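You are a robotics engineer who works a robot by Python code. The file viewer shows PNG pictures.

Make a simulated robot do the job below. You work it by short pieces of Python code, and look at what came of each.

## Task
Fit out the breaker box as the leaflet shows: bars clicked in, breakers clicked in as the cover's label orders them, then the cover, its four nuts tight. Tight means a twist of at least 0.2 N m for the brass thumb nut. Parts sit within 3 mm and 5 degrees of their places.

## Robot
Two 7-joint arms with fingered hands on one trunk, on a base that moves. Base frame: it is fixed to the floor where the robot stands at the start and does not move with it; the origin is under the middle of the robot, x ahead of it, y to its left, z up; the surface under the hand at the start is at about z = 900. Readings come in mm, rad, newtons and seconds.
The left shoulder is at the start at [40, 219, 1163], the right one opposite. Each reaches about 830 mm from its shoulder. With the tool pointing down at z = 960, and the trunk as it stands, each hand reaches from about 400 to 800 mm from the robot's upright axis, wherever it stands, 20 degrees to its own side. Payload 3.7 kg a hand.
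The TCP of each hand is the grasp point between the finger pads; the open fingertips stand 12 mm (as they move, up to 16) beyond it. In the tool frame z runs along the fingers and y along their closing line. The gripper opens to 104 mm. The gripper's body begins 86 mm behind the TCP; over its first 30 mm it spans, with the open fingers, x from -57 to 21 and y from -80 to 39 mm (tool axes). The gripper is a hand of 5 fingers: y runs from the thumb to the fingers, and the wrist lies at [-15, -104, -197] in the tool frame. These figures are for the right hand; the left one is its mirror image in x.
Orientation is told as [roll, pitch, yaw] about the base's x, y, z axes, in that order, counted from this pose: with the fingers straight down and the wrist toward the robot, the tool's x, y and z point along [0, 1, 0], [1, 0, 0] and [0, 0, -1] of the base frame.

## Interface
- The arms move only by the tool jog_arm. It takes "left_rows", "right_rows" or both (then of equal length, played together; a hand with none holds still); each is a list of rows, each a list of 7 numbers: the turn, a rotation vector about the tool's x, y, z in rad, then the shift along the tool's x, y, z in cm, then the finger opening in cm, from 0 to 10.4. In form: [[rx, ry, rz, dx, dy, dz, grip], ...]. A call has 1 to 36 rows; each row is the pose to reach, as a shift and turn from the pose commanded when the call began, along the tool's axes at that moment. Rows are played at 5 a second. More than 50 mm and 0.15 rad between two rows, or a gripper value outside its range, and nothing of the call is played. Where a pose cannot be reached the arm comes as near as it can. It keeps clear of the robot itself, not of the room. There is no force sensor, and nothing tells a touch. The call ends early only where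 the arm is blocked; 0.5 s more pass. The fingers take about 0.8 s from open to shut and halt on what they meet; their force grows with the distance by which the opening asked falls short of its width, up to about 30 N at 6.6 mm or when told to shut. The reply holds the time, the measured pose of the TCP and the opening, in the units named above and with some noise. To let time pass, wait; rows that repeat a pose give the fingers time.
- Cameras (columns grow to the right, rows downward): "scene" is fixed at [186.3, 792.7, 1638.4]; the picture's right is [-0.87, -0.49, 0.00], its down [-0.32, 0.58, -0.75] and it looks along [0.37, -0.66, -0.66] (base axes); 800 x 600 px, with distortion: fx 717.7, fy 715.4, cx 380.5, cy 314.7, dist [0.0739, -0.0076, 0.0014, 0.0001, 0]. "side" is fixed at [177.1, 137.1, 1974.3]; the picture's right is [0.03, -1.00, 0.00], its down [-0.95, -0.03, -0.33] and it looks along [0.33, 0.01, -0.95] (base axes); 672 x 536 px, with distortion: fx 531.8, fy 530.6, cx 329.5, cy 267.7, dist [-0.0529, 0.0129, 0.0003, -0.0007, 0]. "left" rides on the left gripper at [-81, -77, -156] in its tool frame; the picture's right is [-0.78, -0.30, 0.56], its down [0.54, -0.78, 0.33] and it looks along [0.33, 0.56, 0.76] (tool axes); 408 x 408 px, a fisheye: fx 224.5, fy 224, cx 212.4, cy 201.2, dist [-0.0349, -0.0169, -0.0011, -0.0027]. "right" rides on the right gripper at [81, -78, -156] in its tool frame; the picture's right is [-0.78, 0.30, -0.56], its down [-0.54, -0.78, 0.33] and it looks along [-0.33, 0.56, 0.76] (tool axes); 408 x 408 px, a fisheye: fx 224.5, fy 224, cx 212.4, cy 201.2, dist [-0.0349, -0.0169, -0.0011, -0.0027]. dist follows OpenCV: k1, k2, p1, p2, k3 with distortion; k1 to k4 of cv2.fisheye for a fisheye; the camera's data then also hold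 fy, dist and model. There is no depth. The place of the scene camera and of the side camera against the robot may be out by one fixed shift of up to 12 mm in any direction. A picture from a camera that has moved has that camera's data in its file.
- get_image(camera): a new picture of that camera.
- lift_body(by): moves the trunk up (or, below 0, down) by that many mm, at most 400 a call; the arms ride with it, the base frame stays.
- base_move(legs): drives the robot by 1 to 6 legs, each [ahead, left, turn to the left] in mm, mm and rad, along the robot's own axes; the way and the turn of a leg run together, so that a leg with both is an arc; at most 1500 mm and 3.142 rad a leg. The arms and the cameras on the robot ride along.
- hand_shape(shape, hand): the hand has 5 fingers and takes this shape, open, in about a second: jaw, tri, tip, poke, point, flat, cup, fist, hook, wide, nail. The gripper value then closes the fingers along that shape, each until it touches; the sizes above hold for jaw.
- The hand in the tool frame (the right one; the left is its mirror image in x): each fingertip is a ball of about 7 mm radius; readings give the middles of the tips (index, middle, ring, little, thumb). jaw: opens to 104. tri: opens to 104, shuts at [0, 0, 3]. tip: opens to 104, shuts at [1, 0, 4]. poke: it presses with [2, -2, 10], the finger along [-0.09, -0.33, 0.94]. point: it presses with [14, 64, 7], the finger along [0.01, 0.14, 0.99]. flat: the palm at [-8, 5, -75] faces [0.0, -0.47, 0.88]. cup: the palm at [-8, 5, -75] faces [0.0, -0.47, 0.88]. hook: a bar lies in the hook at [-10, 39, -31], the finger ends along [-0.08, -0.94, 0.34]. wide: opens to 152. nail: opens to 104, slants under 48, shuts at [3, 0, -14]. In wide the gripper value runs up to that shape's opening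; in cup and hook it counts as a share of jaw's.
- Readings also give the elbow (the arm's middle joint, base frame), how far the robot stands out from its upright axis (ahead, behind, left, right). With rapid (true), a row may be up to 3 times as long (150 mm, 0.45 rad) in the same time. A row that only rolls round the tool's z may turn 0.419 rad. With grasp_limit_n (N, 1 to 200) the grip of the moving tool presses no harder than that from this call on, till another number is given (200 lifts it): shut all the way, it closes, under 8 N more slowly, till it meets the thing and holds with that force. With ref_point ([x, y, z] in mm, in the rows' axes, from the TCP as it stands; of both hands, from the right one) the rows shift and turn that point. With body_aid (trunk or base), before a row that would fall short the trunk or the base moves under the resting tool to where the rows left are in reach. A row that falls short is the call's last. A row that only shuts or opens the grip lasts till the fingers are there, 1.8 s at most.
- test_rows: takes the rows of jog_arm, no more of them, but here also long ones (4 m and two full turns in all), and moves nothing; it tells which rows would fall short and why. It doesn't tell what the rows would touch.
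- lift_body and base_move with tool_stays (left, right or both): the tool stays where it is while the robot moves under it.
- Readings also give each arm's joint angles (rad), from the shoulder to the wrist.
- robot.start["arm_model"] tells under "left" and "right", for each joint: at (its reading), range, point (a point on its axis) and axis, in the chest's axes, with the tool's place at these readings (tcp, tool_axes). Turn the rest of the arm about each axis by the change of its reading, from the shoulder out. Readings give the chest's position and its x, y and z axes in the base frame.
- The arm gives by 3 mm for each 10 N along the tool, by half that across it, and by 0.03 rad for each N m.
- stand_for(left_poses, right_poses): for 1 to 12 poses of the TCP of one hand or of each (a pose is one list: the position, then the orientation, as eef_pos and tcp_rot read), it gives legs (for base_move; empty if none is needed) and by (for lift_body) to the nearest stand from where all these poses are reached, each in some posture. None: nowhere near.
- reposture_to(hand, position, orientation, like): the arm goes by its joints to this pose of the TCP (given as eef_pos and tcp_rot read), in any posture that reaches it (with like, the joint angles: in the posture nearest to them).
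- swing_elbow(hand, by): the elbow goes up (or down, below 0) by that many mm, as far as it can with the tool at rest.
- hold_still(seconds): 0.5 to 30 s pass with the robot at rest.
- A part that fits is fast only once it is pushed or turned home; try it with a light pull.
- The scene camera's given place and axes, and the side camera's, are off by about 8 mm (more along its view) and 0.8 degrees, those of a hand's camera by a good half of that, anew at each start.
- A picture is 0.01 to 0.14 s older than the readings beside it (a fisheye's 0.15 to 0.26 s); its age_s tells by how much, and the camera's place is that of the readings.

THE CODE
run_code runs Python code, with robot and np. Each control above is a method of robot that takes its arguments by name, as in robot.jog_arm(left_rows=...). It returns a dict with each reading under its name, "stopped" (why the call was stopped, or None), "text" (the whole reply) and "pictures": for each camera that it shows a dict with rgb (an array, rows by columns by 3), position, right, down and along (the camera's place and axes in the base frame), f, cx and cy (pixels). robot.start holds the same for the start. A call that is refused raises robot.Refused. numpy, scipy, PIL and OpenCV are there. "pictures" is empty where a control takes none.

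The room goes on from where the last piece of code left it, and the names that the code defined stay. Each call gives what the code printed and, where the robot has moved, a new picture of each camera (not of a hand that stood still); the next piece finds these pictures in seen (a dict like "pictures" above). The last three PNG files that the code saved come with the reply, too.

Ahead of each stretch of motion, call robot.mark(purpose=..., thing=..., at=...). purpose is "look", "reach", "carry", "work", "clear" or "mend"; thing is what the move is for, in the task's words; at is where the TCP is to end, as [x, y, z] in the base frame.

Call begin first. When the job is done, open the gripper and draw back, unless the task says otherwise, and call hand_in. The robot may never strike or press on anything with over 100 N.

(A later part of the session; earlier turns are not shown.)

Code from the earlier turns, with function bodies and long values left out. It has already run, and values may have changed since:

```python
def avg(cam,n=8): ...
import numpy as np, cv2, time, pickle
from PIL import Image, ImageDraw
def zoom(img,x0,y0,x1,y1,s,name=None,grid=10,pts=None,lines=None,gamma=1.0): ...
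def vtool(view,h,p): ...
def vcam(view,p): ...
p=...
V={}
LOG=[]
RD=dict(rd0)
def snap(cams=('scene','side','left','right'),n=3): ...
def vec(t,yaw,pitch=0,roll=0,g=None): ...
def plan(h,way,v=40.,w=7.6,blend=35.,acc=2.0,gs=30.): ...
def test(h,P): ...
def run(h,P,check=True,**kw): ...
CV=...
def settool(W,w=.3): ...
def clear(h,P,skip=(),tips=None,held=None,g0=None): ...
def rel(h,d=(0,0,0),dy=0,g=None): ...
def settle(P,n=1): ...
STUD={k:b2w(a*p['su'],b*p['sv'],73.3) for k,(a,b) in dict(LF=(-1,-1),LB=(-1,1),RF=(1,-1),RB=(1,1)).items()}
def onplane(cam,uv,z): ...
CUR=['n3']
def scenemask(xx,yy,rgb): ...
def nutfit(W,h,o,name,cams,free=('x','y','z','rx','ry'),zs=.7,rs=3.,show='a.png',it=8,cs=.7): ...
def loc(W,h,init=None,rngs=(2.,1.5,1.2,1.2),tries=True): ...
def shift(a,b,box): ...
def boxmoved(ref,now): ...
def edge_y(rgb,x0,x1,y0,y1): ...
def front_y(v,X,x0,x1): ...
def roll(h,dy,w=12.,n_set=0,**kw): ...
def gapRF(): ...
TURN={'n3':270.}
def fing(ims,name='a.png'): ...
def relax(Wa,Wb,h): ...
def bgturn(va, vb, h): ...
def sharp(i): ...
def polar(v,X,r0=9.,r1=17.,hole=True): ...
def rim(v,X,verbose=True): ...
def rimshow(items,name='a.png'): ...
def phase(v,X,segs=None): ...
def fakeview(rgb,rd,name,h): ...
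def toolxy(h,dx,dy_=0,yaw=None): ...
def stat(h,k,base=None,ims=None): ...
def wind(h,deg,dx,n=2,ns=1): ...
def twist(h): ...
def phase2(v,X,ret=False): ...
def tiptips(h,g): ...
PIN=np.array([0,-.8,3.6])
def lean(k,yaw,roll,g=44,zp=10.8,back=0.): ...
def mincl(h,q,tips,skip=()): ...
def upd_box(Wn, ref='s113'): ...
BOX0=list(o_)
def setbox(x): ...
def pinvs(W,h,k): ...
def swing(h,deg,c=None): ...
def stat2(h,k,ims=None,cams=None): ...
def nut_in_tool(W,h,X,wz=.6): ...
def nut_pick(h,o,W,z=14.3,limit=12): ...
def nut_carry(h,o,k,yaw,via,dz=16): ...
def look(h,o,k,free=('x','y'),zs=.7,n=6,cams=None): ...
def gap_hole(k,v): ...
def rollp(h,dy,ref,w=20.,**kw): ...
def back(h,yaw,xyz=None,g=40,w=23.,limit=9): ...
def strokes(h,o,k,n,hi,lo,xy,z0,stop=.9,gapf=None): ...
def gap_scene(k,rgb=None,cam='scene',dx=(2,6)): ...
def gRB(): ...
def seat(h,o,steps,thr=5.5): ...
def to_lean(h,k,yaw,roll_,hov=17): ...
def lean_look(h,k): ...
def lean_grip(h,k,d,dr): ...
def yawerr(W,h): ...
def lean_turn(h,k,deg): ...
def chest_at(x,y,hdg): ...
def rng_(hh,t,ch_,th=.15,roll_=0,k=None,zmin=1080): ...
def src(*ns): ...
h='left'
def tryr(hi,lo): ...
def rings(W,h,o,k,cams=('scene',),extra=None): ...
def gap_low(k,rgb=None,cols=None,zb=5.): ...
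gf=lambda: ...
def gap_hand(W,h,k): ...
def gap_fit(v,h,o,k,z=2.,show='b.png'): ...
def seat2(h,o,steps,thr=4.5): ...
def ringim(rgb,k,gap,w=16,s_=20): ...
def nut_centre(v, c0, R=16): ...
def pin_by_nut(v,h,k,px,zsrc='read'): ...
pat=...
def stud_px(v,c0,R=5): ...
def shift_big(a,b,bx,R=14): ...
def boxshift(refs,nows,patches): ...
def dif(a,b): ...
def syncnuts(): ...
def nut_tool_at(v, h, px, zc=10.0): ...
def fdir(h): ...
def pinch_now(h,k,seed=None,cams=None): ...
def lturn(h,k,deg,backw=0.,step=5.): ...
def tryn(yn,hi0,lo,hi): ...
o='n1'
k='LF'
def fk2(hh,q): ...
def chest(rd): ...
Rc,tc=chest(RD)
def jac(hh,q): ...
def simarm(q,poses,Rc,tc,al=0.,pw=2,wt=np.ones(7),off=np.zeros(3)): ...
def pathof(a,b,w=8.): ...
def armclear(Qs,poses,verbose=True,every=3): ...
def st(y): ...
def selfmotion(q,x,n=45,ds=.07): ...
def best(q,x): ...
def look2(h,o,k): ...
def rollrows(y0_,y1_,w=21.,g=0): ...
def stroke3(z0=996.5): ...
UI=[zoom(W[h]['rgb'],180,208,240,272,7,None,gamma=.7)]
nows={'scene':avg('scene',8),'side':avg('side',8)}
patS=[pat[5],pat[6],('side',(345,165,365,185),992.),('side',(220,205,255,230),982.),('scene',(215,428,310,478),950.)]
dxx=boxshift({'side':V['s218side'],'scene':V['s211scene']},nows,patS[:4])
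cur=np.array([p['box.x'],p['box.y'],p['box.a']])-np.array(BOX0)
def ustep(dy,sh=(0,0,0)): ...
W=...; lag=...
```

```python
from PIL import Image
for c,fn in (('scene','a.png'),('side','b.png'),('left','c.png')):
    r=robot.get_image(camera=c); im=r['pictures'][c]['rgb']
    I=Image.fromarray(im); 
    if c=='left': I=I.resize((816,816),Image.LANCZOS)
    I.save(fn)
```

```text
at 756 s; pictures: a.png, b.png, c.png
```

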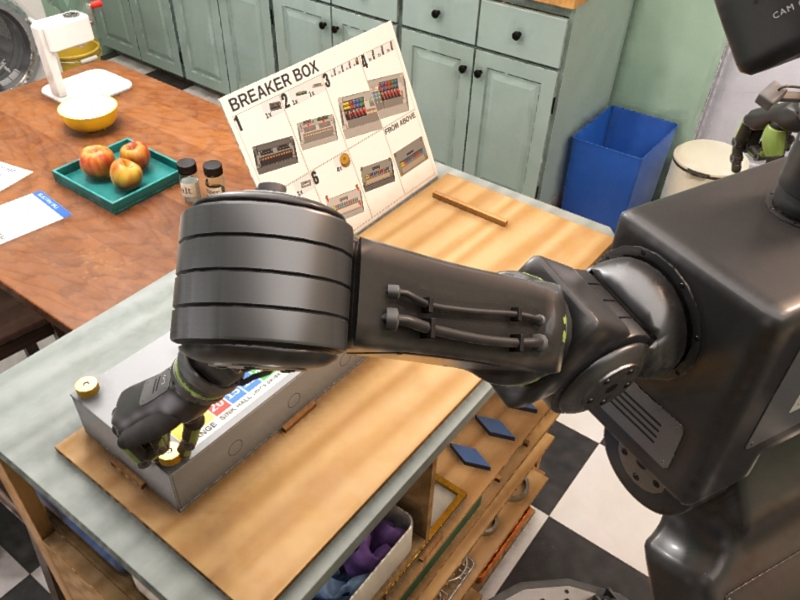

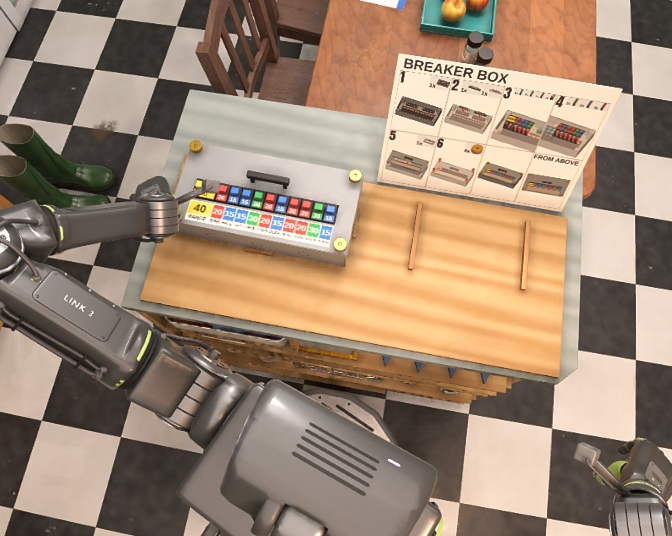

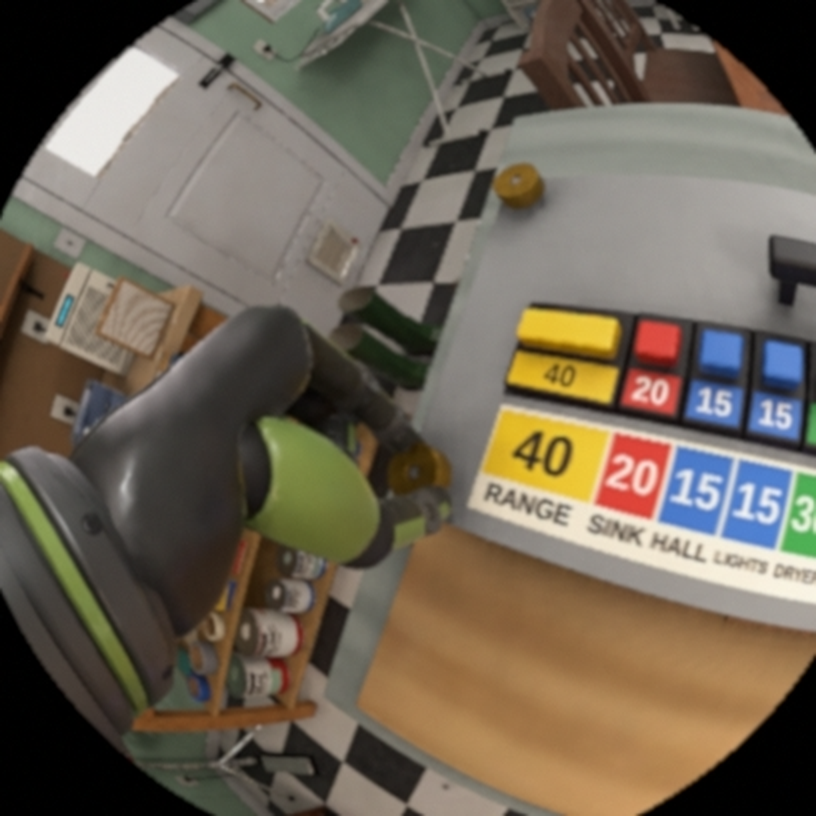

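```python
rows=[]
for i,(tag,r,_) in enumerate(LOG):
    if 'cmd' in r and 'left_fingertips' in r and r.get('t',0)>600:
        c=r['cmd']['left']; t=np.array(r['left_fingertips'])
        d=t[0]-t[4]
        rows.append((i,r['t'],c.round(1).tolist(),t[0].tolist(),t[4].tolist(),round(float(np.degrees(np.arctan2(d[0],d[1]))),1),round(float(np.hypot(d[0],d[1])),1)))
for r in rows: print(r)
```

```text
(266, 600.5, [774.3, 434.6, 995.8, -86.0, 0.0, 0.0, 0.0], [0.3, 14.9, 4.7], [0.2, -18.5, 1.8], 0.2, 33.4)
(267, 606.0, [774.3, 434.6, 995.4, 124.0, 0.0, 0.0, 0.0], [-1.9, 18.4, 3.7], [0.0, -18.5, 2.5], -2.9, 36.9)
(268, 609.0, [774.3, 434.6, 995.4, -86.0, 0.0, 0.0, 0.0], [-0.2, 18.8, 3.8], [-0.5, -16.8, 4.1], 0.5, 35.6)
(269, 613.9, [774.3, 434.6, 995.4, 124.0, 0.0, 0.0, 0.0], [0.3, 17.7, 4.1], [0.0, -18.9, 3.0], 0.5, 36.6)
(270, 617.0, [774.3, 434.6, 995.4, -86.0, 0.0, 0.0, 0.0], [0.3, 17.7, 4.1], [-0.6, -17.9, 3.0], 1.4, 35.6)
(271, 622.6, [774.3, 434.6, 995.1, 124.0, 0.0, 0.0, 0.0], [0.3, 17.7, 4.1], [0.2, -19.9, 2.7], 0.2, 37.6)
(272, 624.9, [774.3, 434.6, 995.1, -26.0, 0.0, 0.0, 0.0], [0.3, 17.7, 4.1], [-0.8, -18.0, 3.7], 1.8, 35.7)
(273, 626.1, [774.3, 434.6, 995.1, -56.0, 0.0, 0.0, 0.0], [-0.6, 15.9, 4.2], [-1.1, -18.8, 3.4], 0.8, 34.7)
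(274, 627.2, [774.3, 434.6, 995.1, -86.0, 0.0, 0.0, 0.0], [-0.3, 17.3, 3.9], [0.6, -18.1, 1.9], -1.5, 35.4)
(275, 632.8, [774.3, 434.6, 995.1, 124.0, 0.0, 0.0, 0.0], [-0.3, 17.3, 3.9], [-0.5, -18.1, 3.6], 0.3, 35.4)
(276, 634.2, [774.3, 434.6, 995.1, 84.0, 0.0, 0.0, 0.0], [-1.2, 13.6, 4.2], [-0.3, -15.7, 3.8], -1.8, 29.3)
(277, 635.1, [774.3, 434.6, 995.1, 69.0, 0.0, 0.0, 0.0], [-1.2, 13.6, 4.2], [-2.7, -15.7, 2.8], 2.9, 29.3)
(278, 636.0, [774.3, 434.6, 995.1, 59.0, 0.0, 0.0, 0.0], [-1.2, 11.8, 4.1], [-0.4, -16.2, 3.9], -1.6, 28.0)
(279, 637.4, [774.3, 434.6, 995.1, 59.0, 0.0, 0.0, 42.0], [0.7, 28.5, 4.3], [-0.2, -28.4, 2.7], 0.9, 56.9)
(280, 640.3, [772.4, 436.9, 1009.8, 54.2, 0.0, -55.0, 42.0], [0.8, 27.9, 4.4], [-0.2, -28.4, 2.7], 1.0, 56.3)
(281, 642.0, [773.0, 436.4, 992.8, 56.2, 0.0, -55.0, 42.0], [0.8, 27.9, 4.4], [-0.8, -28.5, 3.1], 1.6, 56.4)
(282, 644.5, [773.0, 436.4, 992.8, 56.2, 0.0, -55.0, 0.0], [-5.9, -18.8, -8.9], [5.6, 8.2, -7.3], -156.9, 29.3)
(283, 646.2, [761.3, 444.3, 1007.0, 56.2, 0.0, -55.0, 42.0], [-0.8, 28.0, 4.3], [0.0, -28.9, 2.8], -0.8, 56.9)
(284, 648.1, [781.3, 429.6, 993.0, 57.7, 0.0, -55.0, 42.0], [-0.8, 28.0, 4.3], [0.0, -28.9, 2.8], -0.8, 56.9)
(285, 653.5, [780.3, 430.1, 993.7, 57.7, 0.0, -55.0, 42.0], [-0.8, 28.0, 4.3], [0.0, -28.9, 2.8], -0.8, 56.9)
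(286, 656.1, [780.3, 430.1, 993.7, 57.7, 0.0, -55.0, 0.0], [0.2, 15.9, 3.1], [-0.4, -16.5, 2.0], 1.1, 32.4)
(287, 657.4, [780.8, 430.5, 993.7, 46.7, 0.0, -55.0, 0.0], [0.2, 15.9, 3.1], [-1.1, -17.8, 3.0], 2.2, 33.7)
(288, 658.2, [781.2, 430.7, 993.7, 37.7, 0.0, -55.0, 0.0], [-0.6, 14.4, 4.0], [-1.1, -17.8, 3.0], 0.9, 32.2)
(289, 659.3, [781.9, 430.9, 993.7, 25.7, 0.0, -55.0, 0.0], [-0.9, 13.7, 4.0], [-0.4, -16.1, 2.4], -1.0, 29.8)
(290, 660.7, [781.9, 430.9, 993.7, 25.7, 0.0, -55.0, 42.0], [-0.3, 28.0, 4.1], [-0.5, -29.3, 3.0], 0.2, 57.3)
(291, 663.2, [781.3, 429.9, 993.7, 50.0, 0.0, -55.0, 42.0], [-0.3, 28.0, 4.1], [-0.5, -29.3, 3.0], 0.2, 57.3)
(292, 665.2, [781.3, 429.9, 993.7, 50.0, 0.0, -55.0, 0.0], [-1.2, 12.1, 2.8], [-0.6, -15.3, 2.0], -1.3, 27.4)
(293, 666.2, [781.4, 430.4, 993.7, 41.0, 0.0, -55.0, 0.0], [-1.6, 11.4, 3.4], [-1.7, -15.4, 1.7], 0.2, 26.8)
(294, 667.7, [781.5, 430.8, 993.7, 35.0, 0.0, -55.0, 0.0], [-1.6, 11.4, 3.4], [-1.7, -15.4, 1.7], 0.2, 26.8)
(295, 669.0, [781.8, 431.1, 993.7, 25.7, 0.0, -55.0, 0.0], [-1.6, 11.4, 3.4], [-1.7, -15.4, 1.7], 0.2, 26.8)
(296, 670.1, [782.2, 431.3, 993.7, 17.7, 0.0, -55.0, 0.0], [-1.6, 11.4, 3.4], [-1.3, -16.9, 2.5], -0.6, 28.3)
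(297, 671.0, [782.3, 431.6, 993.7, 12.7, 0.0, -55.0, 0.0], [-1.6, 11.4, 3.4], [-1.3, -16.9, 2.5], -0.6, 28.3)
(298, 672.4, [782.3, 431.6, 993.7, 12.7, 0.0, -55.0, 42.0], [-0.1, 27.7, 3.4], [-0.5, -30.5, 2.7], 0.4, 58.2)
(299, 679.6, [416.8, 103.7, 937.6, -145.8, 0.0, 0.0, 35.0], [0.4, 24.9, 4.3], [-0.6, -26.0, 2.3], 1.1, 50.9)
(300, 682.2, [415.9, 105.4, 923.4, -145.8, 0.0, 0.0, 0.0], [-0.4, 16.3, 3.9], [-0.2, -19.8, 3.6], -0.3, 36.1)
(301, 683.4, [415.9, 105.4, 943.4, -145.8, 0.0, 0.0, 0.0], [-0.4, 16.3, 3.9], [-0.2, -19.8, 3.6], -0.3, 36.1)
(302, 688.4, [626.1, 456.8, 1026.3, -46.0, 0.0, 0.0, 0.0], [-0.4, 16.3, 3.9], [-0.2, -19.8, 3.6], -0.3, 36.1)
(303, 689.9, [625.0, 455.6, 1012.8, -46.0, 0.0, 0.0, 0.0], [-0.4, 16.3, 3.9], [-0.2, -19.8, 3.6], -0.3, 36.1)
(304, 690.6, [625.9, 456.8, 1011.8, -46.0, 0.0, 0.0, 0.0], [-0.4, 16.3, 3.9], [0.9, -19.1, 2.5], -2.1, 35.4)
(305, 692.1, [626.0, 456.9, 1006.9, -46.0, 0.0, 0.0, 0.0], [-0.4, 16.3, 3.9], [0.2, -19.2, 2.2], -1.0, 35.5)
(306, 694.0, [626.0, 457.1, 998.8, -46.0, 0.0, 0.0, 0.0], [-0.4, 16.3, 3.9], [0.6, -18.0, 3.0], -1.7, 34.3)
(307, 697.8, [626.5, 461.7, 998.8, -196.0, 0.0, 0.0, 0.0], [-1.3, 16.2, 3.8], [-1.5, -18.4, 1.5], 0.3, 34.6)
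(308, 701.3, [626.2, 459.0, 996.4, -46.0, 0.0, 0.0, 40.0], [0.5, 27.4, 3.0], [-0.2, -27.9, 2.5], 0.7, 55.3)
(310, 706.4, [626.2, 459.0, 996.4, -46.0, 0.0, 0.0, 0.0], [-1.0, 17.9, 4.2], [-0.4, -18.9, 3.3], -0.9, 36.8)
(311, 710.3, [626.2, 459.0, 996.4, -316.0, 0.0, 0.0, 0.0], [-1.0, 18.3, 4.1], [-1.1, -17.7, 2.5], 0.2, 36.0)
(312, 716.1, [626.2, 459.0, 996.4, -46.0, 0.0, 0.0, 0.0], [0.1, 16.7, 5.3], [-0.5, -19.1, 2.6], 1.0, 35.8)
(313, 719.6, [626.2, 459.0, 996.4, -316.0, 0.0, 0.0, 0.0], [0.1, 16.7, 5.3], [-0.5, -19.1, 2.6], 1.0, 35.8)
(314, 725.7, [626.2, 459.0, 995.9, -46.0, 0.0, 0.0, 0.0], [-0.6, 15.3, 4.8], [-1.6, -18.4, 2.7], 1.7, 33.7)
(315, 729.2, [626.2, 459.0, 995.9, -316.0, 0.0, 0.0, 0.0], [-0.6, 15.3, 4.8], [-1.2, -18.7, 3.3], 1.0, 34.0)
(316, 735.9, [626.2, 459.0, 995.9, -46.0, 0.0, 0.0, 0.0], [0.1, 17.8, 4.1], [-0.1, -17.8, 3.0], 0.3, 35.6)
(317, 739.5, [626.2, 459.0, 995.9, -316.0, 0.0, 0.0, 0.0], [0.1, 17.8, 4.1], [-0.3, -17.3, 1.6], 0.7, 35.1)
(318, 745.5, [626.2, 459.0, 995.4, -46.0, 0.0, 0.0, 0.0], [-0.2, 16.5, 3.8], [-0.4, -19.3, 3.6], 0.3, 35.8)
(319, 748.6, [626.2, 459.0, 995.4, -266.0, 0.0, 0.0, 0.0], [0.1, 12.6, 4.0], [-0.3, -14.7, 2.3], 0.8, 27.3)
(320, 749.8, [626.2, 459.0, 995.4, -282.0, 0.0, 0.0, 0.0], [0.1, 12.6, 4.0], [-0.3, -14.7, 2.3], 0.8, 27.3)
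(321, 754.4, [626.2, 459.0, 995.4, -298.0, 0.0, 0.0, 0.0], [0.1, 12.6, 4.0], [-0.3, -14.7, 2.3], 0.8, 27.3)
(322, 755.3, [625.6, 458.4, 995.4, -314.0, 0.0, 0.0, 0.0], [0.1, 12.6, 4.0], [-0.3, -14.7, 2.3], 0.8, 27.3)
(323, 756.1, [625.6, 458.4, 995.4, -330.0, 0.0, 0.0, 0.0], [0.1, 12.6, 4.0], [-3.4, -15.2, 1.8], 7.2, 28.0)
at 756 s; pictures: none, as the robot has not moved
```

```python
q0=np.array(RD[h+'_joint angles']); c=CV[h].copy()
print(Rc.round(3),tc, RD['chest position'])
def simway(way,w=8.):
    ps=[]; a=c.copy()
    for b in way: ps+=pathof(a,b,w); a=b
    Q=simarm(q0,ps,Rc,tc,.06,8); return Q,ps
print('--- direct')
L=lean(k,-325,-55,g=42,zp=10.3); Lh=L.copy(); Lh[2]+=17
up=rel(h,(0,0,18),g=42)
Q,ps=simway([up,Lh,L,swing(h,30,L),swing(h,60,L)]); armclear(Q,ps,every=2); print(Q[[0,len(Q)//2,-1],:7].round(2))
for y1 in (35,20,5):
    print('--- unwinding to',y1)
    L=lean(k,y1,-55,g=42,zp=10.3); Lh=L.copy(); Lh[2]+=17
    a=rel(h,(0,0,18),g=42); a[3]=-300; b=a.copy(); b[3]=-70
    Q,ps=simway([a,b,Lh,L,swing(h,30,L),swing(h,y1+40,L)]); armclear(Q,ps,every=4)
```

```text
[[ 0.84  0.54  0.  ]
 [-0.54  0.84 -0.  ]
 [-0.    0.    1.  ]] [  97.   158.4 1228.3] [97.8, 161.7, 1229.8]
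--- direct
yaw   -330 roll    0 elbow [ 365.  545. 1420.] clear  189 n1     margin 0.25 j4 short 0 q6 0.79
yaw   -329 roll  -16 elbow [ 321.  579. 1399.] clear  187 n1     margin 0.23 j4 short 0 q6 0.59
yaw   -327 roll  -31 elbow [ 271.  612. 1352.] clear  183 n1     margin 0.13 j5 short 0 q6 0.43
yaw   -326 roll  -47 elbow [ 212.  633. 1269.] clear  179 n1     margin 0.03 j5 short 1 q6 0.29
yaw   -325 roll  -55 elbow [ 184.  630. 1203.] clear  145 board  margin 0.03 j5 short 0 q6 0.21
yaw   -340 roll  -55 elbow [ 230.  636. 1256.] clear  146 board  margin 0.11 j5 short 0 q6 -0.19
yaw   -355 roll  -55 elbow [ 282.  631. 1282.] clear  154 board  margin 0.07 j5 short 0 q6 -0.55
yaw   -370 roll  -55 elbow [ 332.  621. 1285.] clear  164 board  margin 0.03 j5 short 4 q6 -0.87
yaw   -385 roll  -55 elbow [ 381.  604. 1276.] clear  170 board  margin 0.03 j5 short 16 q6 -1.17
yaw   -385 roll  -55 elbow [ 381.  604. 1276.] clear  170 board  margin 0.03 j5 short 16 q6 -1.17
[[ 0.2   2.26 -0.84  2.26 -2.2   0.79 -1.17]
 [ 1.64  2.41 -2.1   2.16 -2.83  0.21 -0.95]
 [ 0.74  1.83 -1.6   1.29 -2.83 -1.17 -1.01]]
--- unwinding to 35
yaw   -322 roll    0 elbow [ 381.  550. 1403.] clear  177 n1     margin 0.27 j4 short 0 q6 0.93
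yaw   -292 roll    0 elbow [ 413.  547. 1379.] clear  189 cover  margin 0.37 j4 short 0 q6 1.35
yaw   -260 roll    0 elbow [ 447.  536. 1350.] clear  176 cover  margin 0.38 j6 short 0 q6 1.63
yaw   -229 roll    0 elbow [ 468.  520. 1341.] clear  168 cover  margin 0.29 j6 short 0 q6 1.72
yaw   -197 roll    0 elbow [ 475.  517. 1332.] clear  175 Y      margin 0.26 j6 short 0 q6 1.75
yaw   -165 roll    0 elbow [ 465.  534. 1319.] clear  179 n2     margin 0.29 j6 short 0 q6 1.72
yaw   -133 roll    0 elbow [ 437.  560. 1317.] clear  189 n1     margin 0.45 j6 short 0 q6 1.56
yaw   -102 roll    0 elbow [ 405.  567. 1353.] clear  189 n1     margin 0.56 j2 short 0 q6 1.20
yaw    -70 roll    0 elbow [ 371.  565. 1389.] clear  189 n1     margin 0.41 j2 short 0 q6 0.79
yaw    -40 roll  -16 elbow [ 372.  561. 1395.] clear  187 n1     margin 0.38 j2 short 0 q6 0.70
yaw    -10 roll  -31 elbow [ 343.  578. 1387.] clear  184 n1     margin 0.37 j2 short 0 q6 0.53
yaw     20 roll  -47 elbow [ 251.  625. 1316.] clear  180 n1     margin 0.31 j2 short 0 q6 0.13
yaw     28 roll  -55 elbow [ 204.  634. 1230.] clear  145 board  margin 0.22 j2 short 0 q6 -0.01
yaw     -2 roll  -55 elbow [ 343.  610. 1319.] clear  159 board  margin 0.55 j2 short 0 q6 0.80
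yaw    -32 roll  -55 elbow [ 403.  595. 1267.] clear  170 board  margin 0.70 j6 short 0 q6 1.31
yaw    -40 roll  -55 elbow [ 416.  589. 1247.] clear  167 n1     margin 0.57 j6 short 0 q6 1.44
--- unwinding to 20
yaw   -322 roll    0 elbow [ 381.  550. 1403.] clear  177 n1     margin 0.27 j4 short 0 q6 0.93
yaw   -292 roll    0 elbow [ 413.  547. 1379.] clear  189 cover  margin 0.37 j4 short 0 q6 1.35
yaw   -260 roll    0 elbow [ 447.  536. 1350.] clear  176 cover  margin 0.38 j6 short 0 q6 1.63
yaw   -229 roll    0 elbow [ 468.  520. 1341.] clear  168 cover  margin 0.29 j6 short 0 q6 1.72
yaw   -197 roll    0 elbow [ 475.  517. 1332.] clear  175 Y      margin 0.26 j6 short 0 q6 1.75
yaw   -165 roll    0 elbow [ 465.  534. 1319.] clear  179 n2     margin 0.29 j6 short 0 q6 1.72
yaw   -133 roll    0 elbow [ 437.  560. 1317.] clear  189 n1     margin 0.45 j6 short 0 q6 1.56
yaw   -102 roll    0 elbow [ 405.  567. 1353.] clear  189 n1     margin 0.56 j2 short 0 q6 1.20
yaw    -70 roll    0 elbow [ 371.  565. 1389.] clear  189 n1     margin 0.41 j2 short 0 q6 0.79
yaw    -40 roll  -18 elbow [ 376.  562. 1390.] clear  187 n1     margin 0.41 j2 short 0 q6 0.75
yaw    -10 roll  -37 elbow [ 349.  582. 1377.] clear  182 n1     margin 0.41 j2 short 0 q6 0.64
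yaw     20 roll  -55 elbow [ 265.  624. 1319.] clear  163 board  margin 0.35 j2 short 0 q6 0.35
yaw     -2 roll  -55 elbow [ 346.  608. 1321.] clear  159 board  margin 0.55 j2 short 0 q6 0.81
yaw    -32 roll  -55 elbow [ 404.  594. 1268.] clear  170 board  margin 0.70 j6 short 0 q6 1.31
yaw    -40 roll  -55 elbow [ 417.  588. 1247.] clear  167 n1     margin 0.57 j6 short 0 q6 1.44
--- unwinding to 5
yaw   -322 roll    0 elbow [ 381.  550. 1403.] clear  177 n1     margin 0.27 j4 short 0 q6 0.93
yaw   -292 roll    0 elbow [ 413.  547. 1379.] clear  189 cover  margin 0.37 j4 short 0 q6 1.35
yaw   -260 roll    0 elbow [ 447.  536. 1350.] clear  176 cover  margin 0.38 j6 short 0 q6 1.63
yaw   -229 roll    0 elbow [ 468.  520. 1341.] clear  168 cover  margin 0.29 j6 short 0 q6 1.72
yaw   -197 roll    0 elbow [ 475.  517. 1332.] clear  175 Y      margin 0.26 j6 short 0 q6 1.75
yaw   -165 roll    0 elbow [ 465.  534. 1319.] clear  179 n2     margin 0.29 j6 short 0 q6 1.72
yaw   -133 roll    0 elbow [ 437.  560. 1317.] clear  189 n1     margin 0.45 j6 short 0 q6 1.56
yaw   -102 roll    0 elbow [ 405.  567. 1353.] clear  189 n1     margin 0.56 j2 short 0 q6 1.20
yaw    -70 roll    0 elbow [ 371.  565. 1389.] clear  189 n1     margin 0.41 j2 short 0 q6 0.79
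yaw    -40 roll  -22 elbow [ 383.  564. 1382.] clear  186 n1     margin 0.44 j2 short 0 q6 0.83
yaw    -10 roll  -44 elbow [ 359.  586. 1363.] clear  180 n1     margin 0.47 j2 short 0 q6 0.78
yaw     -2 roll  -55 elbow [ 357.  601. 1329.] clear  159 board  margin 0.56 j2 short 0 q6 0.85
yaw    -32 roll  -55 elbow [ 409.  590. 1272.] clear  170 board  margin 0.69 j6 short 0 q6 1.31
yaw    -40 roll  -55 elbow [ 420.  586. 1250.] clear  167 n1     margin 0.57 j6 short 0 q6 1.44
at 756 s; pictures: none, as the robot has not moved
```

```python
CUR[0]=''; p['n1S.z']=p['n4S.z']; syncnuts()
c=CV[h].copy(); op=rel(h,g=42)
CV[h]=op.copy(); q=op.copy(); q[3]=-62
P1=plan(h,[q],w=22,acc=1.4); print(np.diff(np.r_[op[3],P1[:,3]]).round(1))
# keep rolling into the lean: drop the slow-down of the roll to about 8 deg a row
ys=[op[3]]; 
for d in [8,16]+[22.4]*10+[13,8]: ys.append(ys[-1]+d)
P1=np.array([np.r_[op[:3],y,0,0,42] for y in ys[1:]]); print(P1[:,3])
CV[h]=P1[-1].copy()
YL=10.
ql=lean(k,YL,-55,g=42,zp=10.6); qh=ql.copy(); qh[2]+=8
a=CV[h].copy()
P2=settle(plan(h,[vec(a[:3]+[0,0,17],a[3]+10,0,-4),vec(qh[:3]+[0,0,10],-12,0,-36),qh],w=8.3,blend=[6,5]),2)
print(P2.round(1))
CV[h]=c
P=np.vstack([op,op,P1,P2]); print(len(P))
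clear(h,np.vstack([P2,ql]),tips=tiptips(h,42),g0=42)
Q=simarm(q0,list(P)+[ql]+[swing(h,d,ql) for d in range(8,65,8)],Rc,tc,.06,8); armclear(Q,list(P)+[ql]+[swing(h,d,ql) for d in range(8,65,8)],every=2)
for d in (40,50,55,60,65):
    print(YL-d,end=' '); CV[h]=swing(h,d,ql); clear(h,np.array([swing(h,d,ql)]),tips=tiptips(h,26),g0=26,skip=('n1',))
CV[h]=c
print(test(h,P))
```

```text
[ 8.7 21.4 21.4 21.4 21.4 21.4 21.4 21.4 21.4 21.4 21.4 21.4 18.3  6.1]
[-322.  -306.  -283.6 -261.2 -238.8 -216.4 -194.  -171.6 -149.2 -126.8 -104.4  -82.   -69.   -61. ]
[[ 625.6  458.4  999.3  -58.7    0.    -0.9   42. ]
 [ 625.6  458.4 1008.4  -52.7    0.    -3.6   42. ]
 [ 625.7  458.8 1011.   -46.     0.    -8.5   42. ]
 [ 625.7  459.3 1011.8  -39.4    0.   -13.6   42. ]
 [ 625.8  459.7 1012.   -33.     0.   -18.8   42. ]
 [ 625.8  460.2 1011.8  -26.6    0.   -24.    42. ]
 [ 625.9  460.6 1011.3  -20.2    0.   -29.3   42. ]
 [ 625.9  460.9 1010.4  -13.9    0.   -34.6   42. ]
 [ 625.9  461.1 1009.    -7.6    0.   -39.9   42. ]
 [ 625.9  461.2 1006.7   -1.3    0.   -45.3   42. ]
 [ 625.9  461.2 1003.9    5.     0.   -50.7   42. ]
 [ 625.9  461.2 1002.2    8.7    0.   -53.9   42. ]
 [ 625.9  461.2 1001.6   10.     0.   -55.    42. ]
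 [ 625.9  461.2 1001.6   10.     0.   -55.    42. ]
 [ 625.9  461.2 1001.6   10.     0.   -55.    42. ]]
31
clear(16 rows): idx3-cover 3.1@15, thumb3-cover 8.0@15, thumb3-n1 8.6@12, idx3-n1 9.6@12
yaw   -330 roll    0 elbow [ 375.  552. 1405.] clear  175 n1     margin 0.26 j4 short 0 q6 0.82
yaw   -322 roll    0 elbow [ 384.  553. 1397.] clear  175 n1     margin 0.27 j4 short 0 q6 0.95
yaw   -284 roll    0 elbow [ 427.  556. 1342.] clear  170 cover  margin 0.43 j4 short 0 q6 1.50
yaw   -239 roll    0 elbow [ 461.  548. 1287.] clear  150 cover  margin 0.14 j6 short 0 q6 1.86
yaw   -194 roll    0 elbow [ 472.  537. 1289.] clear  157 Y      margin 0.16 j6 short 0 q6 1.84
yaw   -149 roll    0 elbow [ 443.  571. 1241.] clear  167 n1     margin 0.18 j6 short 0 q6 1.82
yaw   -104 roll    0 elbow [ 383.  585. 1120.] clear  144 board  margin 0.16 j6 short 0 q6 1.84
yaw    -69 roll    0 elbow [ 333.  586. 1078.] clear  104 board  margin 0.37 j6 short 0 q6 1.64
yaw    -59 roll   -1 elbow [ 323.  585. 1072.] clear  100 board  margin 0.42 j6 short 0 q6 1.59
yaw    -46 roll   -8 elbow [ 323.  586. 1073.] clear  101 board  margin 0.34 j7 short 0 q6 1.59
yaw    -33 roll  -19 elbow [ 317.  582. 1065.] clear   94 board  margin 0.12 j7 short 0 q6 1.58
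yaw    -20 roll  -29 elbow [ 303.  574. 1048.] clear   82 board  margin 0.03 j7 short 4 q6 1.54
yaw     -8 roll  -40 elbow [ 284.  558. 1022.] clear   68 board  margin 0.03 j7 short 11 q6 1.49
yaw      5 roll  -51 elbow [267. 522. 985.] clear   47 board  margin 0.03 j7 short 17 q6 1.45
yaw     10 roll  -55 elbow [293. 466. 951.] clear    9 board  margin 0.03 j7 short 17 q6 1.61
yaw     10 roll  -55 elbow [377. 392. 948.] clear  -30 board  margin 0.03 j7 short 11 q6 1.98
yaw      2 roll  -55 elbow [403. 393. 962.] clear  -16 board  margin 0.03 j7 short 30 q6 1.98
yaw    -14 roll  -55 elbow [387. 453. 977.] clear   -1 board  margin 0.03 j7 short 20 q6 1.98
yaw    -30 roll  -55 elbow [ 387.  506. 1012.] clear   35 board  margin 0.03 j6 short 10 q6 1.98
yaw    -46 roll  -55 elbow [ 412.  534. 1062.] clear   85 board  margin 0.03 j6 short 14 q6 1.98
yaw    -54 roll  -55 elbow [ 432.  538. 1090.] clear  107 n1     margin 0.03 j6 short 20 q6 1.98
-30.0 clear(1 rows): idx3-cover 3.1@0, thumb3-cover 8.0@0, idx2-cover 13.3@0
-40.0 clear(1 rows): idx3-cover 3.1@0, thumb3-cover 6.5@0, idx2-cover 13.3@0, ring2-cover 13.4@0, ring1-cover 13.6@0, ring3-cover 13.7@0
-45.0 clear(1 rows): idx3-cover 3.1@0, thumb3-cover 5.6@0, ring1-cover 10.3@0, ring2-cover 10.7@0, ring3-cover 11.0@0, idx2-Y 13.1@0, idx3-Y 13.4@0
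-50.0 clear(1 rows): idx3-cover 3.1@0, thumb3-cover 5.0@0, ring1-cover 8.1@0, ring2-cover 8.2@0, ring3-cover 8.5@0, lit1-cover 10.5@0, idx2-Y 12.0@0, lit2-cover 12.0@0, idx3-Y 12.3@0
-55.0 clear(1 rows): idx3-cover 3.1@0, thumb3-cover 4.7@0, lit1-cover 5.0@0, ring2-cover 6.0@0, ring3-cover 6.3@0, lit2-cover 6.5@0, ring1-cover 7.5@0, idx2-Y 11.6@0, idx3-Y 11.9@0, lit3-cover 13.8@0
every row is in reach
at 756 s; pictures: scene, side
```

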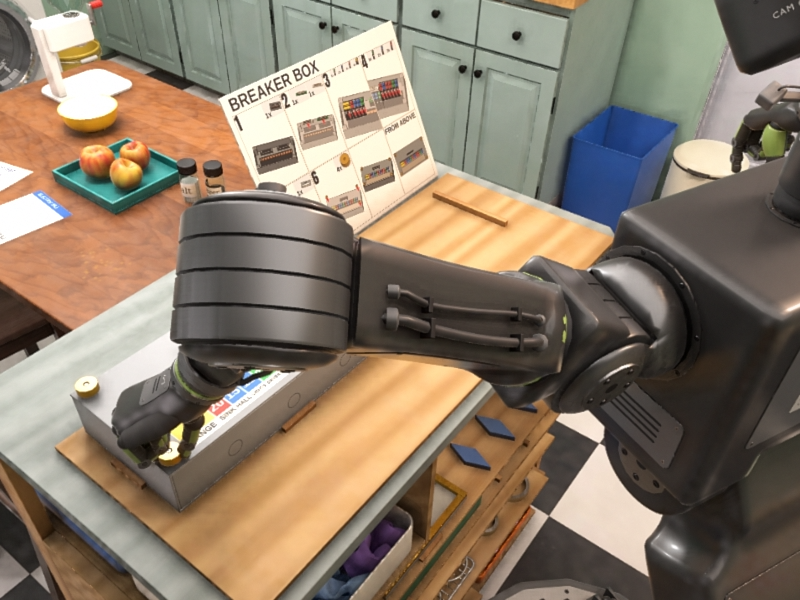

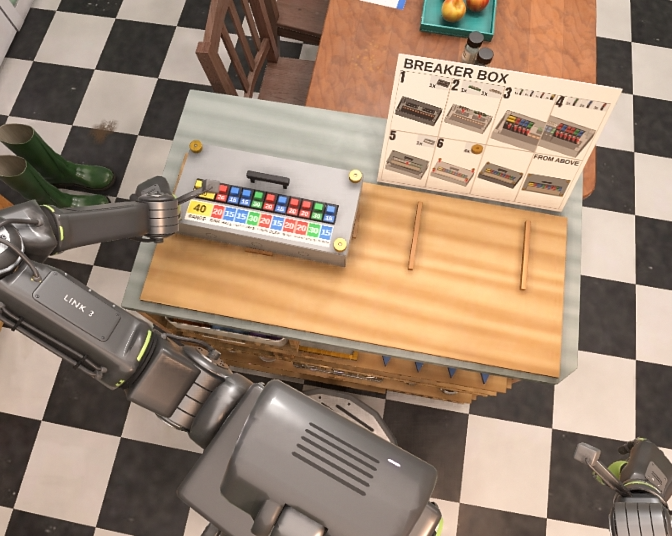

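```python
for i in range(302,324):
    tag,r,_=LOG[i]
    if 'left_joint angles' in r and 'cmd' in r: print(i,r['cmd']['left'][3],r['left_joint angles'],r.get('left_elbow'),r.get('chest position'))
print([k_ for k_ in LOG[318][1].keys()])
q46=np.array(LOG[318][1]['left_joint angles'])
PP=list(P2[2:])+[ql]+[swing(h,d,ql) for d in range(8,57,8)]
for al,pw in((.06,8),(0.,2),(.02,2)):
    print(al,pw); Q=simarm(q46,PP,Rc,tc,al,pw); armclear(Q,PP,every=3)
```

```text
302 -46.0 [0.625, 2.19, -1.18, 1.913, -0.569, 0.52, 2.169] [319.0, 598.9, 1373.3] [97.4, 161.2, 1228.9]
303 -46.0 [0.625, 2.173, -1.213, 1.923, -0.572, 0.482, 2.152] [321.1, 599.2, 1368.2] [97.3, 161.1, 1228.9]
304 -46.0 [0.628, 2.169, -1.215, 1.918, -0.571, 0.483, 2.149] [324.2, 602.8, 1364.1] [97.3, 161.2, 1228.9]
305 -46.0 [0.627, 2.157, -1.225, 1.915, -0.572, 0.473, 2.142] [326.9, 599.5, 1362.8] [97.3, 161.2, 1228.9]
306 -46.0 [0.63, 2.145, -1.243, 1.915, -0.571, 0.457, 2.129] [328.1, 600.6, 1363.5] [96.3, 161.1, 1228.3]
307 -196.0 [2.009, 1.436, -2.19, 1.438, -1.304, 2.018, 0.302] [467.8, 552.6, 1245.0] [98.7, 161.0, 1231.9]
308 -46.00000000000003 [1.969, 2.128, -1.874, 1.906, -1.466, 1.087, 2.658] [288.1, 631.0, 1166.7] [98.3, 160.7, 1230.2]
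310 -46.00000000000003 [0.234, 2.229, -1.119, 1.902, 0.18, 0.407, 1.485] [365.4, 559.0, 1404.5] [96.8, 160.4, 1230.4]
311 -316.0 [0.073, 2.185, -0.698, 2.239, -2.129, 0.997, -0.953] [399.1, 543.1, 1402.9] [97.2, 160.2, 1230.1]
312 -46.0 [0.278, 2.224, -1.133, 1.908, 0.099, 0.398, 1.555] [358.1, 565.4, 1401.8] [97.2, 159.8, 1229.9]
313 -316.0 [0.126, 2.157, -0.716, 2.241, -2.133, 1.035, -0.983] [394.9, 556.0, 1395.7] [97.6, 161.7, 1228.8]
314 -46.0 [0.262, 2.224, -1.124, 1.904, 0.108, 0.403, 1.552] [364.1, 561.2, 1400.8] [97.8, 161.3, 1228.8]
315 -316.0 [0.147, 2.142, -0.73, 2.241, -2.143, 1.045, -0.998] [389.3, 553.6, 1386.1] [97.7, 161.6, 1229.6]
316 -46.0 [0.284, 2.215, -1.134, 1.901, 0.075, 0.403, 1.571] [358.5, 569.0, 1399.7] [97.2, 161.6, 1230.0]
317 -316.0 [0.166, 2.122, -0.726, 2.243, -2.138, 1.079, -1.005] [391.9, 560.3, 1384.8] [97.1, 160.8, 1225.9]
318 -46.0 [0.262, 2.224, -1.124, 1.909, 0.115, 0.394, 1.543] [362.4, 563.6, 1404.0] [98.6, 160.6, 1228.5]
319 -266.0 [-0.248, 1.95, -0.171, 1.967, -1.698, 1.607, -0.492] [451.6, 544.4, 1334.0] [97.5, 160.6, 1229.4]
320 -282.0 [-0.103, 1.99, -0.347, 2.077, -1.834, 1.478, -0.656] [438.1, 550.1, 1349.0] [97.1, 160.8, 1229.4]
321 -298.0 [0.023, 2.063, -0.534, 2.171, -1.97, 1.283, -0.812] [416.7, 555.0, 1371.2] [97.8, 160.5, 1230.2]
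322 -314.0 [0.108, 2.138, -0.691, 2.234, -2.114, 1.072, -0.962] [399.5, 550.6, 1390.3] [98.2, 161.5, 1229.8]
323 -330.0 [0.178, 2.201, -0.84, 2.258, -2.265, 0.834, -1.115] [379.5, 555.9, 1403.4] [97.8, 161.7, 1229.8]
['stopped', 'text', 't', 'left_eef_pos', 'left_tcp_rot', 'left_grip_width', 'left_shape', 'left_fingertips', 'left_joint angles', 'left_elbow', 'right_eef_pos', 'right_tcp_rot', 'right_grip_width', 'right_shape', 'right_fingertips', 'right_joint angles', 'right_elbow', "left joints allow a turn about the tool's z of", 'trunk travel left (down, up)', 'robot x, y, heading', 'stands out', 'chest position', 'chest axes', 'cmd']
0.06 8
yaw    -46 roll   -8 elbow [ 369.  557. 1403.] clear  189 n1     margin 0.36 j2 short 0 q6 0.63
yaw    -27 roll  -24 elbow [ 367.  565. 1392.] clear  188 n1     margin 0.39 j2 short 0 q6 0.67
yaw     -8 roll  -40 elbow [ 348.  586. 1371.] clear  182 n1     margin 0.43 j2 short 0 q6 0.66
yaw      9 roll  -54 elbow [ 319.  609. 1339.] clear  163 board  margin 0.45 j2 short 0 q6 0.62
yaw     10 roll  -55 elbow [ 317.  611. 1337.] clear  159 board  margin 0.45 j2 short 0 q6 0.62
yaw     -6 roll  -55 elbow [ 359.  603. 1322.] clear  162 board  margin 0.58 j2 short 0 q6 0.89
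yaw    -30 roll  -55 elbow [ 402.  593. 1277.] clear  170 board  margin 0.74 j6 short 0 q6 1.27
yaw    -46 roll  -55 elbow [ 428.  582. 1230.] clear  163 n1     margin 0.45 j6 short 0 q6 1.55
0.0 2
yaw    -46 roll   -8 elbow [ 369.  557. 1403.] clear  189 n1     margin 0.36 j2 short 0 q6 0.63
yaw    -27 roll  -24 elbow [ 368.  565. 1392.] clear  188 n1     margin 0.39 j2 short 0 q6 0.67
yaw     -8 roll  -40 elbow [ 348.  586. 1371.] clear  182 n1     margin 0.43 j2 short 0 q6 0.66
yaw      9 roll  -54 elbow [ 319.  609. 1340.] clear  163 board  margin 0.45 j2 short 0 q6 0.62
yaw     10 roll  -55 elbow [ 317.  611. 1337.] clear  159 board  margin 0.45 j2 short 0 q6 0.62
yaw     -6 roll  -55 elbow [ 359.  603. 1322.] clear  162 board  margin 0.58 j2 short 0 q6 0.89
yaw    -30 roll  -55 elbow [ 402.  594. 1277.] clear  170 board  margin 0.74 j6 short 0 q6 1.27
yaw    -46 roll  -55 elbow [ 428.  582. 1230.] clear  163 n1     margin 0.45 j6 short 0 q6 1.55
0.02 2
yaw    -46 roll   -8 elbow [ 369.  557. 1403.] clear  189 n1     margin 0.36 j2 short 0 q6 0.63
yaw    -27 roll  -24 elbow [ 367.  565. 1392.] clear  188 n1     margin 0.39 j2 short 0 q6 0.67
yaw     -8 roll  -40 elbow [ 348.  587. 1370.] clear  182 n1     margin 0.43 j2 short 0 q6 0.66
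yaw      9 roll  -54 elbow [ 318.  610. 1339.] clear  163 board  margin 0.45 j2 short 0 q6 0.61
yaw     10 roll  -55 elbow [ 316.  611. 1336.] clear  159 board  margin 0.45 j2 short 0 q6 0.61
yaw     -6 roll  -55 elbow [ 359.  603. 1321.] clear  162 board  margin 0.58 j2 short 0 q6 0.88
yaw    -30 roll  -55 elbow [ 402.  594. 1277.] clear  170 board  margin 0.74 j6 short 0 q6 1.27
yaw    -46 roll  -55 elbow [ 428.  582. 1230.] clear  163 n1     margin 0.45 j6 short 0 q6 1.55
at 756 s; pictures: none, as the robot has not moved
```

```python
c=CV[h].copy(); op=rel(h,g=42)
CV[h]=op.copy(); q=op.copy(); q[3]=-46; P1=plan(h,[q],w=23,acc=1.4); CV[h]=c
robot.mark(purpose='reach',thing='brass thumb nut on the left front stud (leaning pinch to tighten it)',at=[float(x) for x in ql[:3].round(1)])
run(h,np.vstack([op,op,P1]))
qq=np.array(RD[h+'_joint angles']); print(qq,RD[h+'_elbow'],RD[h+'_fingertips'])
assert RD[h+'_elbow'][2]>1330 and qq[5]>0.2
a=CV[h].copy()
P2=settle(plan(h,[vec(a[:3]+[0,0,16],a[3]+6,0,-5),vec(qh[:3]+[0,0,9],-12,0,-36),qh],w=8.3,blend=[6,5]),2)
clear(h,np.vstack([P2,ql]),tips=tiptips(h,42),g0=42)
t_=test(h,np.vstack([P2,ql,swing(h,25,ql),swing(h,50,ql)])); print(len(P2),t_); assert 'every row' in t_
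run(h,P2)
print(RD[h+'_joint angles'],RD[h+'_elbow'])
W,d,dr=lean_look(h,k)
```

```text
t 760.9 left 16 rows; cmd [625.6 458.4 995.4 -46.    0.    0.   42. ] err [ 1.   -1.1  -1.3   0.11 -0.11 -0.06] grip 42.4 trunk 1229.1
["left joints allow a turn about the tool's z of: [6.283, -3.84]"]
[ 0.27  2.22 -1.13  1.91  0.11  0.39  1.55] [362.4, 564.3, 1401.7] [[0.8, 28.9, 3.6], [9.1, -3.9, -46.3], [25.3, -7.2, -56.2], [35.9, -7.4, -61.5], [-1.6, -29.2, 3.2]]
clear(15 rows): idx3-cover 3.1@14, idx3-n1 7.7@0, thumb3-cover 8.0@14, thumb3-n1 8.6@11
14 every row is in reach
t 763.7 left 14 rows; cmd [ 625.9  461.2 1001.6   10.     0.   -55.    42. ] err [-0.14 -0.13 -1.01  0.14 -0.23  0.17] grip 42.4 trunk 1229.1
["left joints allow a turn about the tool's z of: [6.283, -1.047]"]
[0.763, 2.119, -1.744, 1.862, 0.955, 0.588, 1.705] [319.3, 615.7, 1334.0]
s225
loc score 264 N 329 e 0.42 actual-cmd [-0.8   0.67 -1.31  0.35 -0.27  0.11] -read [-0.66  0.8  -0.3   0.21 -0.05 -0.06] sd [0.24 0.18 0.28]
pinch point - stud foot [-0.77  0.67 17.28]
by reading [-0.13 -0.13 17.58] phase (19.4, 0.11, 0.6)
at 764 s; pictures: scene, left, side, a.png
```

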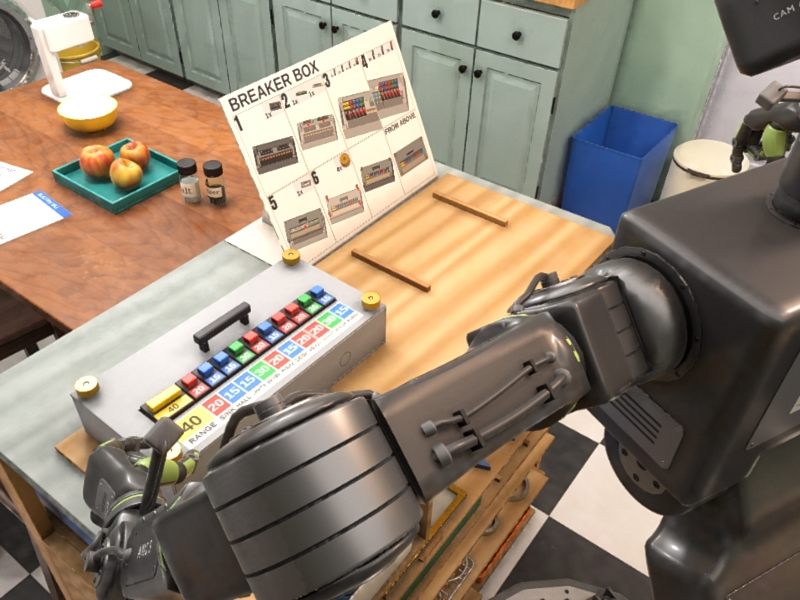

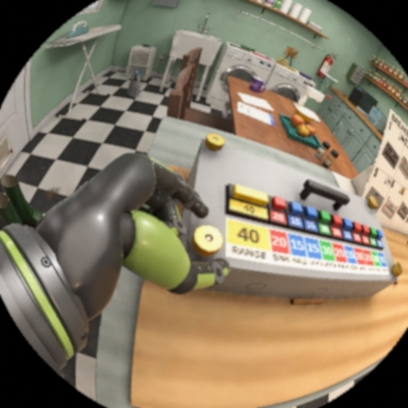

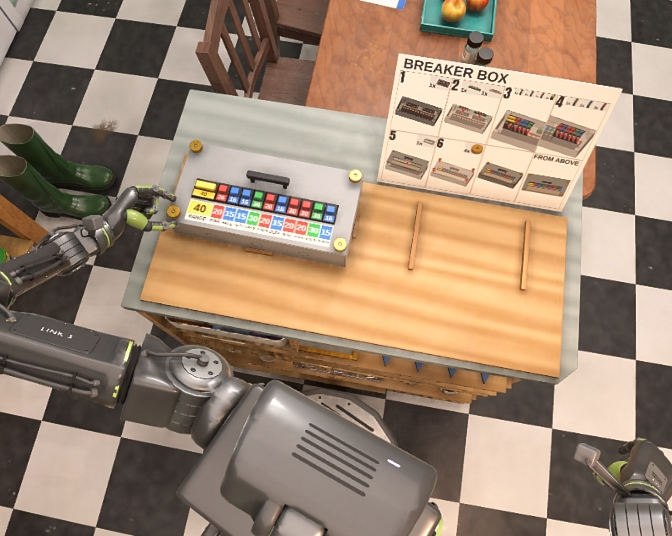

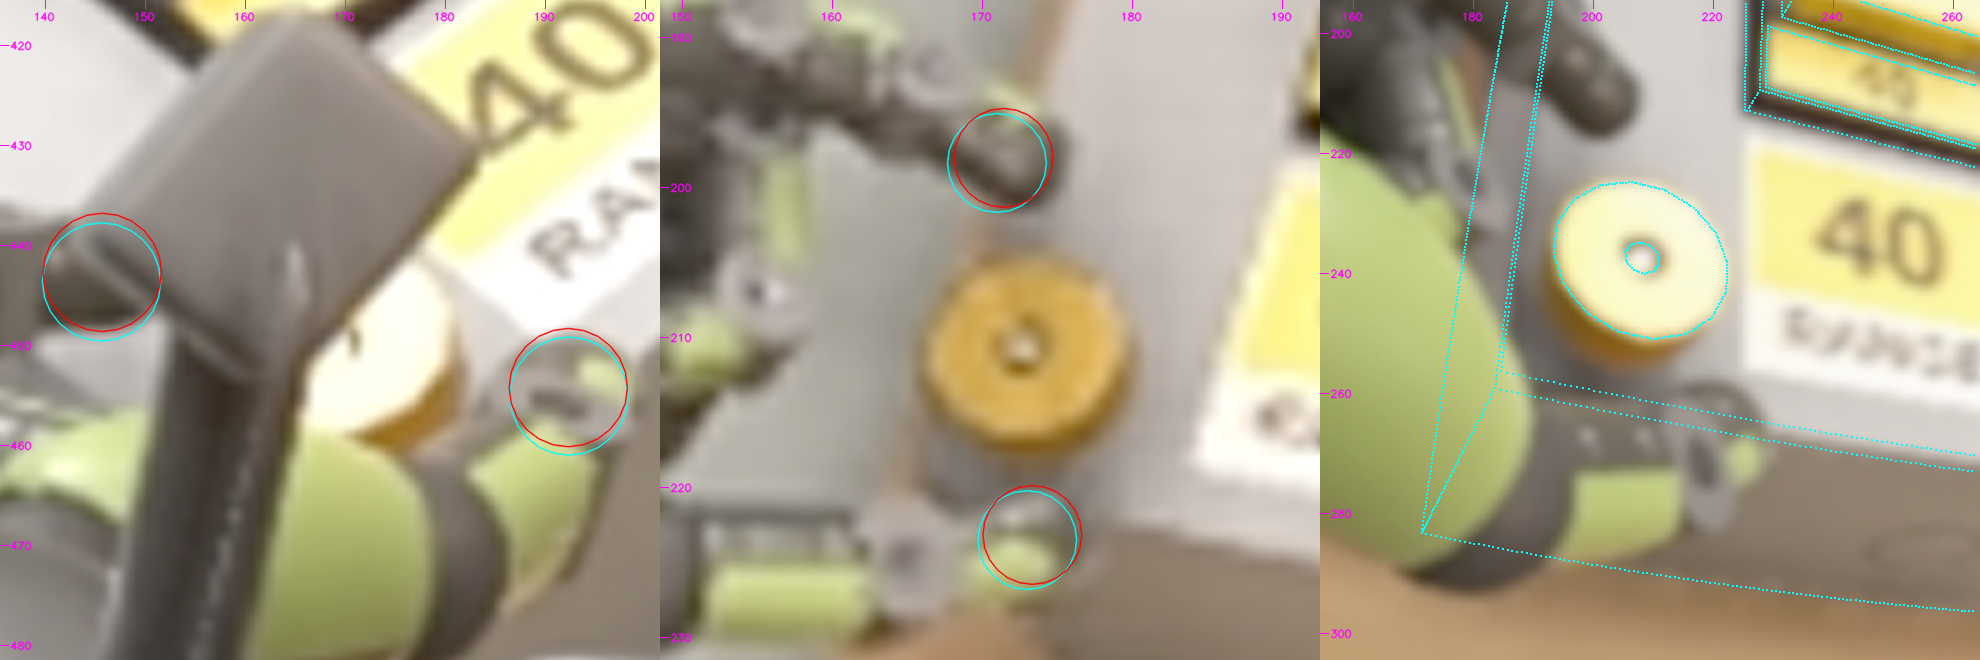

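```python
cam=vcam(W[h],p); Rt,tt=vtool(W[h],h,p)
X=STUD[k]+[0,0,15.3]
print('stud px model',cam.proj(X), 'seen',stud_px(W[h],cam.proj(X),R=4))
f,yv=fdir(h); print(f,yv)
for ah in (-1,-.5,0,.5,1):
  for side in (0,):
    tgt=STUD[k]+[0,0,10.6]+f*ah+yv*side; mv=tgt-(tt+Rt@PIN)
    print(ah,side,mv.round(2),cam.proj(X-mv).round(2))
```

```text
stud px model [208.21 237.31] seen [208.16 237.51]
[ 0.17 -0.98  0.  ] [0.98 0.17 0.  ]
-1 0 [ 0.6   0.31 -6.68] [211.03 233.98]
-0.5 0 [ 0.68 -0.18 -6.68] [210.49 234.03]
0 0 [ 0.77 -0.67 -6.68] [209.95 234.09]
0.5 0 [ 0.86 -1.17 -6.68] [209.41 234.15]
1 0 [ 0.95 -1.66 -6.68] [208.87 234.2 ]
at 764 s; pictures: none, as the robot has not moved
```

```python
mv=np.array([0.62,0.16,-6.7]); q=rel(h,mv,dy=-1); 
q=swing(h,1,rel(h,mv))
run(h,[rel(h,mv*.6),q,q,q])
W0,pn=pinch_now(h,k); E=loc(W0,h); y0=yawerr(W0,h); d=pinvs(W0,h,k); f,yv=fdir(h); print('ahead',d@f,'across',d@yv,'y0',y0)
```

```text
t 764.6 left 4 rows; cmd [626.6 461.4 994.9   9.    0.  -55.   42. ] err [ 1.28 -1.29  0.39 -0.06 -0.17  0.05] grip 42.4 trunk 1229.1
["left joints allow a turn about the tool's z of: [2.269, -1.047]"]
s226
px [210.8 235.2] ahead/across/up [-1.43  0.13 12.28] by reading [ 1.41  1.71 12.28] phase (20.4, 0.17, 0.4) tips [[0.8, 28.9, 3.6], [-1.6, -29.2, 3.2]] grip 42.4
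loc score 259 N 315 e 0.40 actual-cmd [-0.07  0.57 -0.57  0.19 -0.24  0.21] -read [-1.35  1.86 -0.96  0.25 -0.07  0.15] sd [0.23 0.16 0.27]
pinch point - stud foot [ 0.57  0.74 11.31]
ahead -0.6378190721093234 across 0.6793934736570756 y0 0.1922579869583103
at 765 s; pictures: scene, left, side, a.png
```

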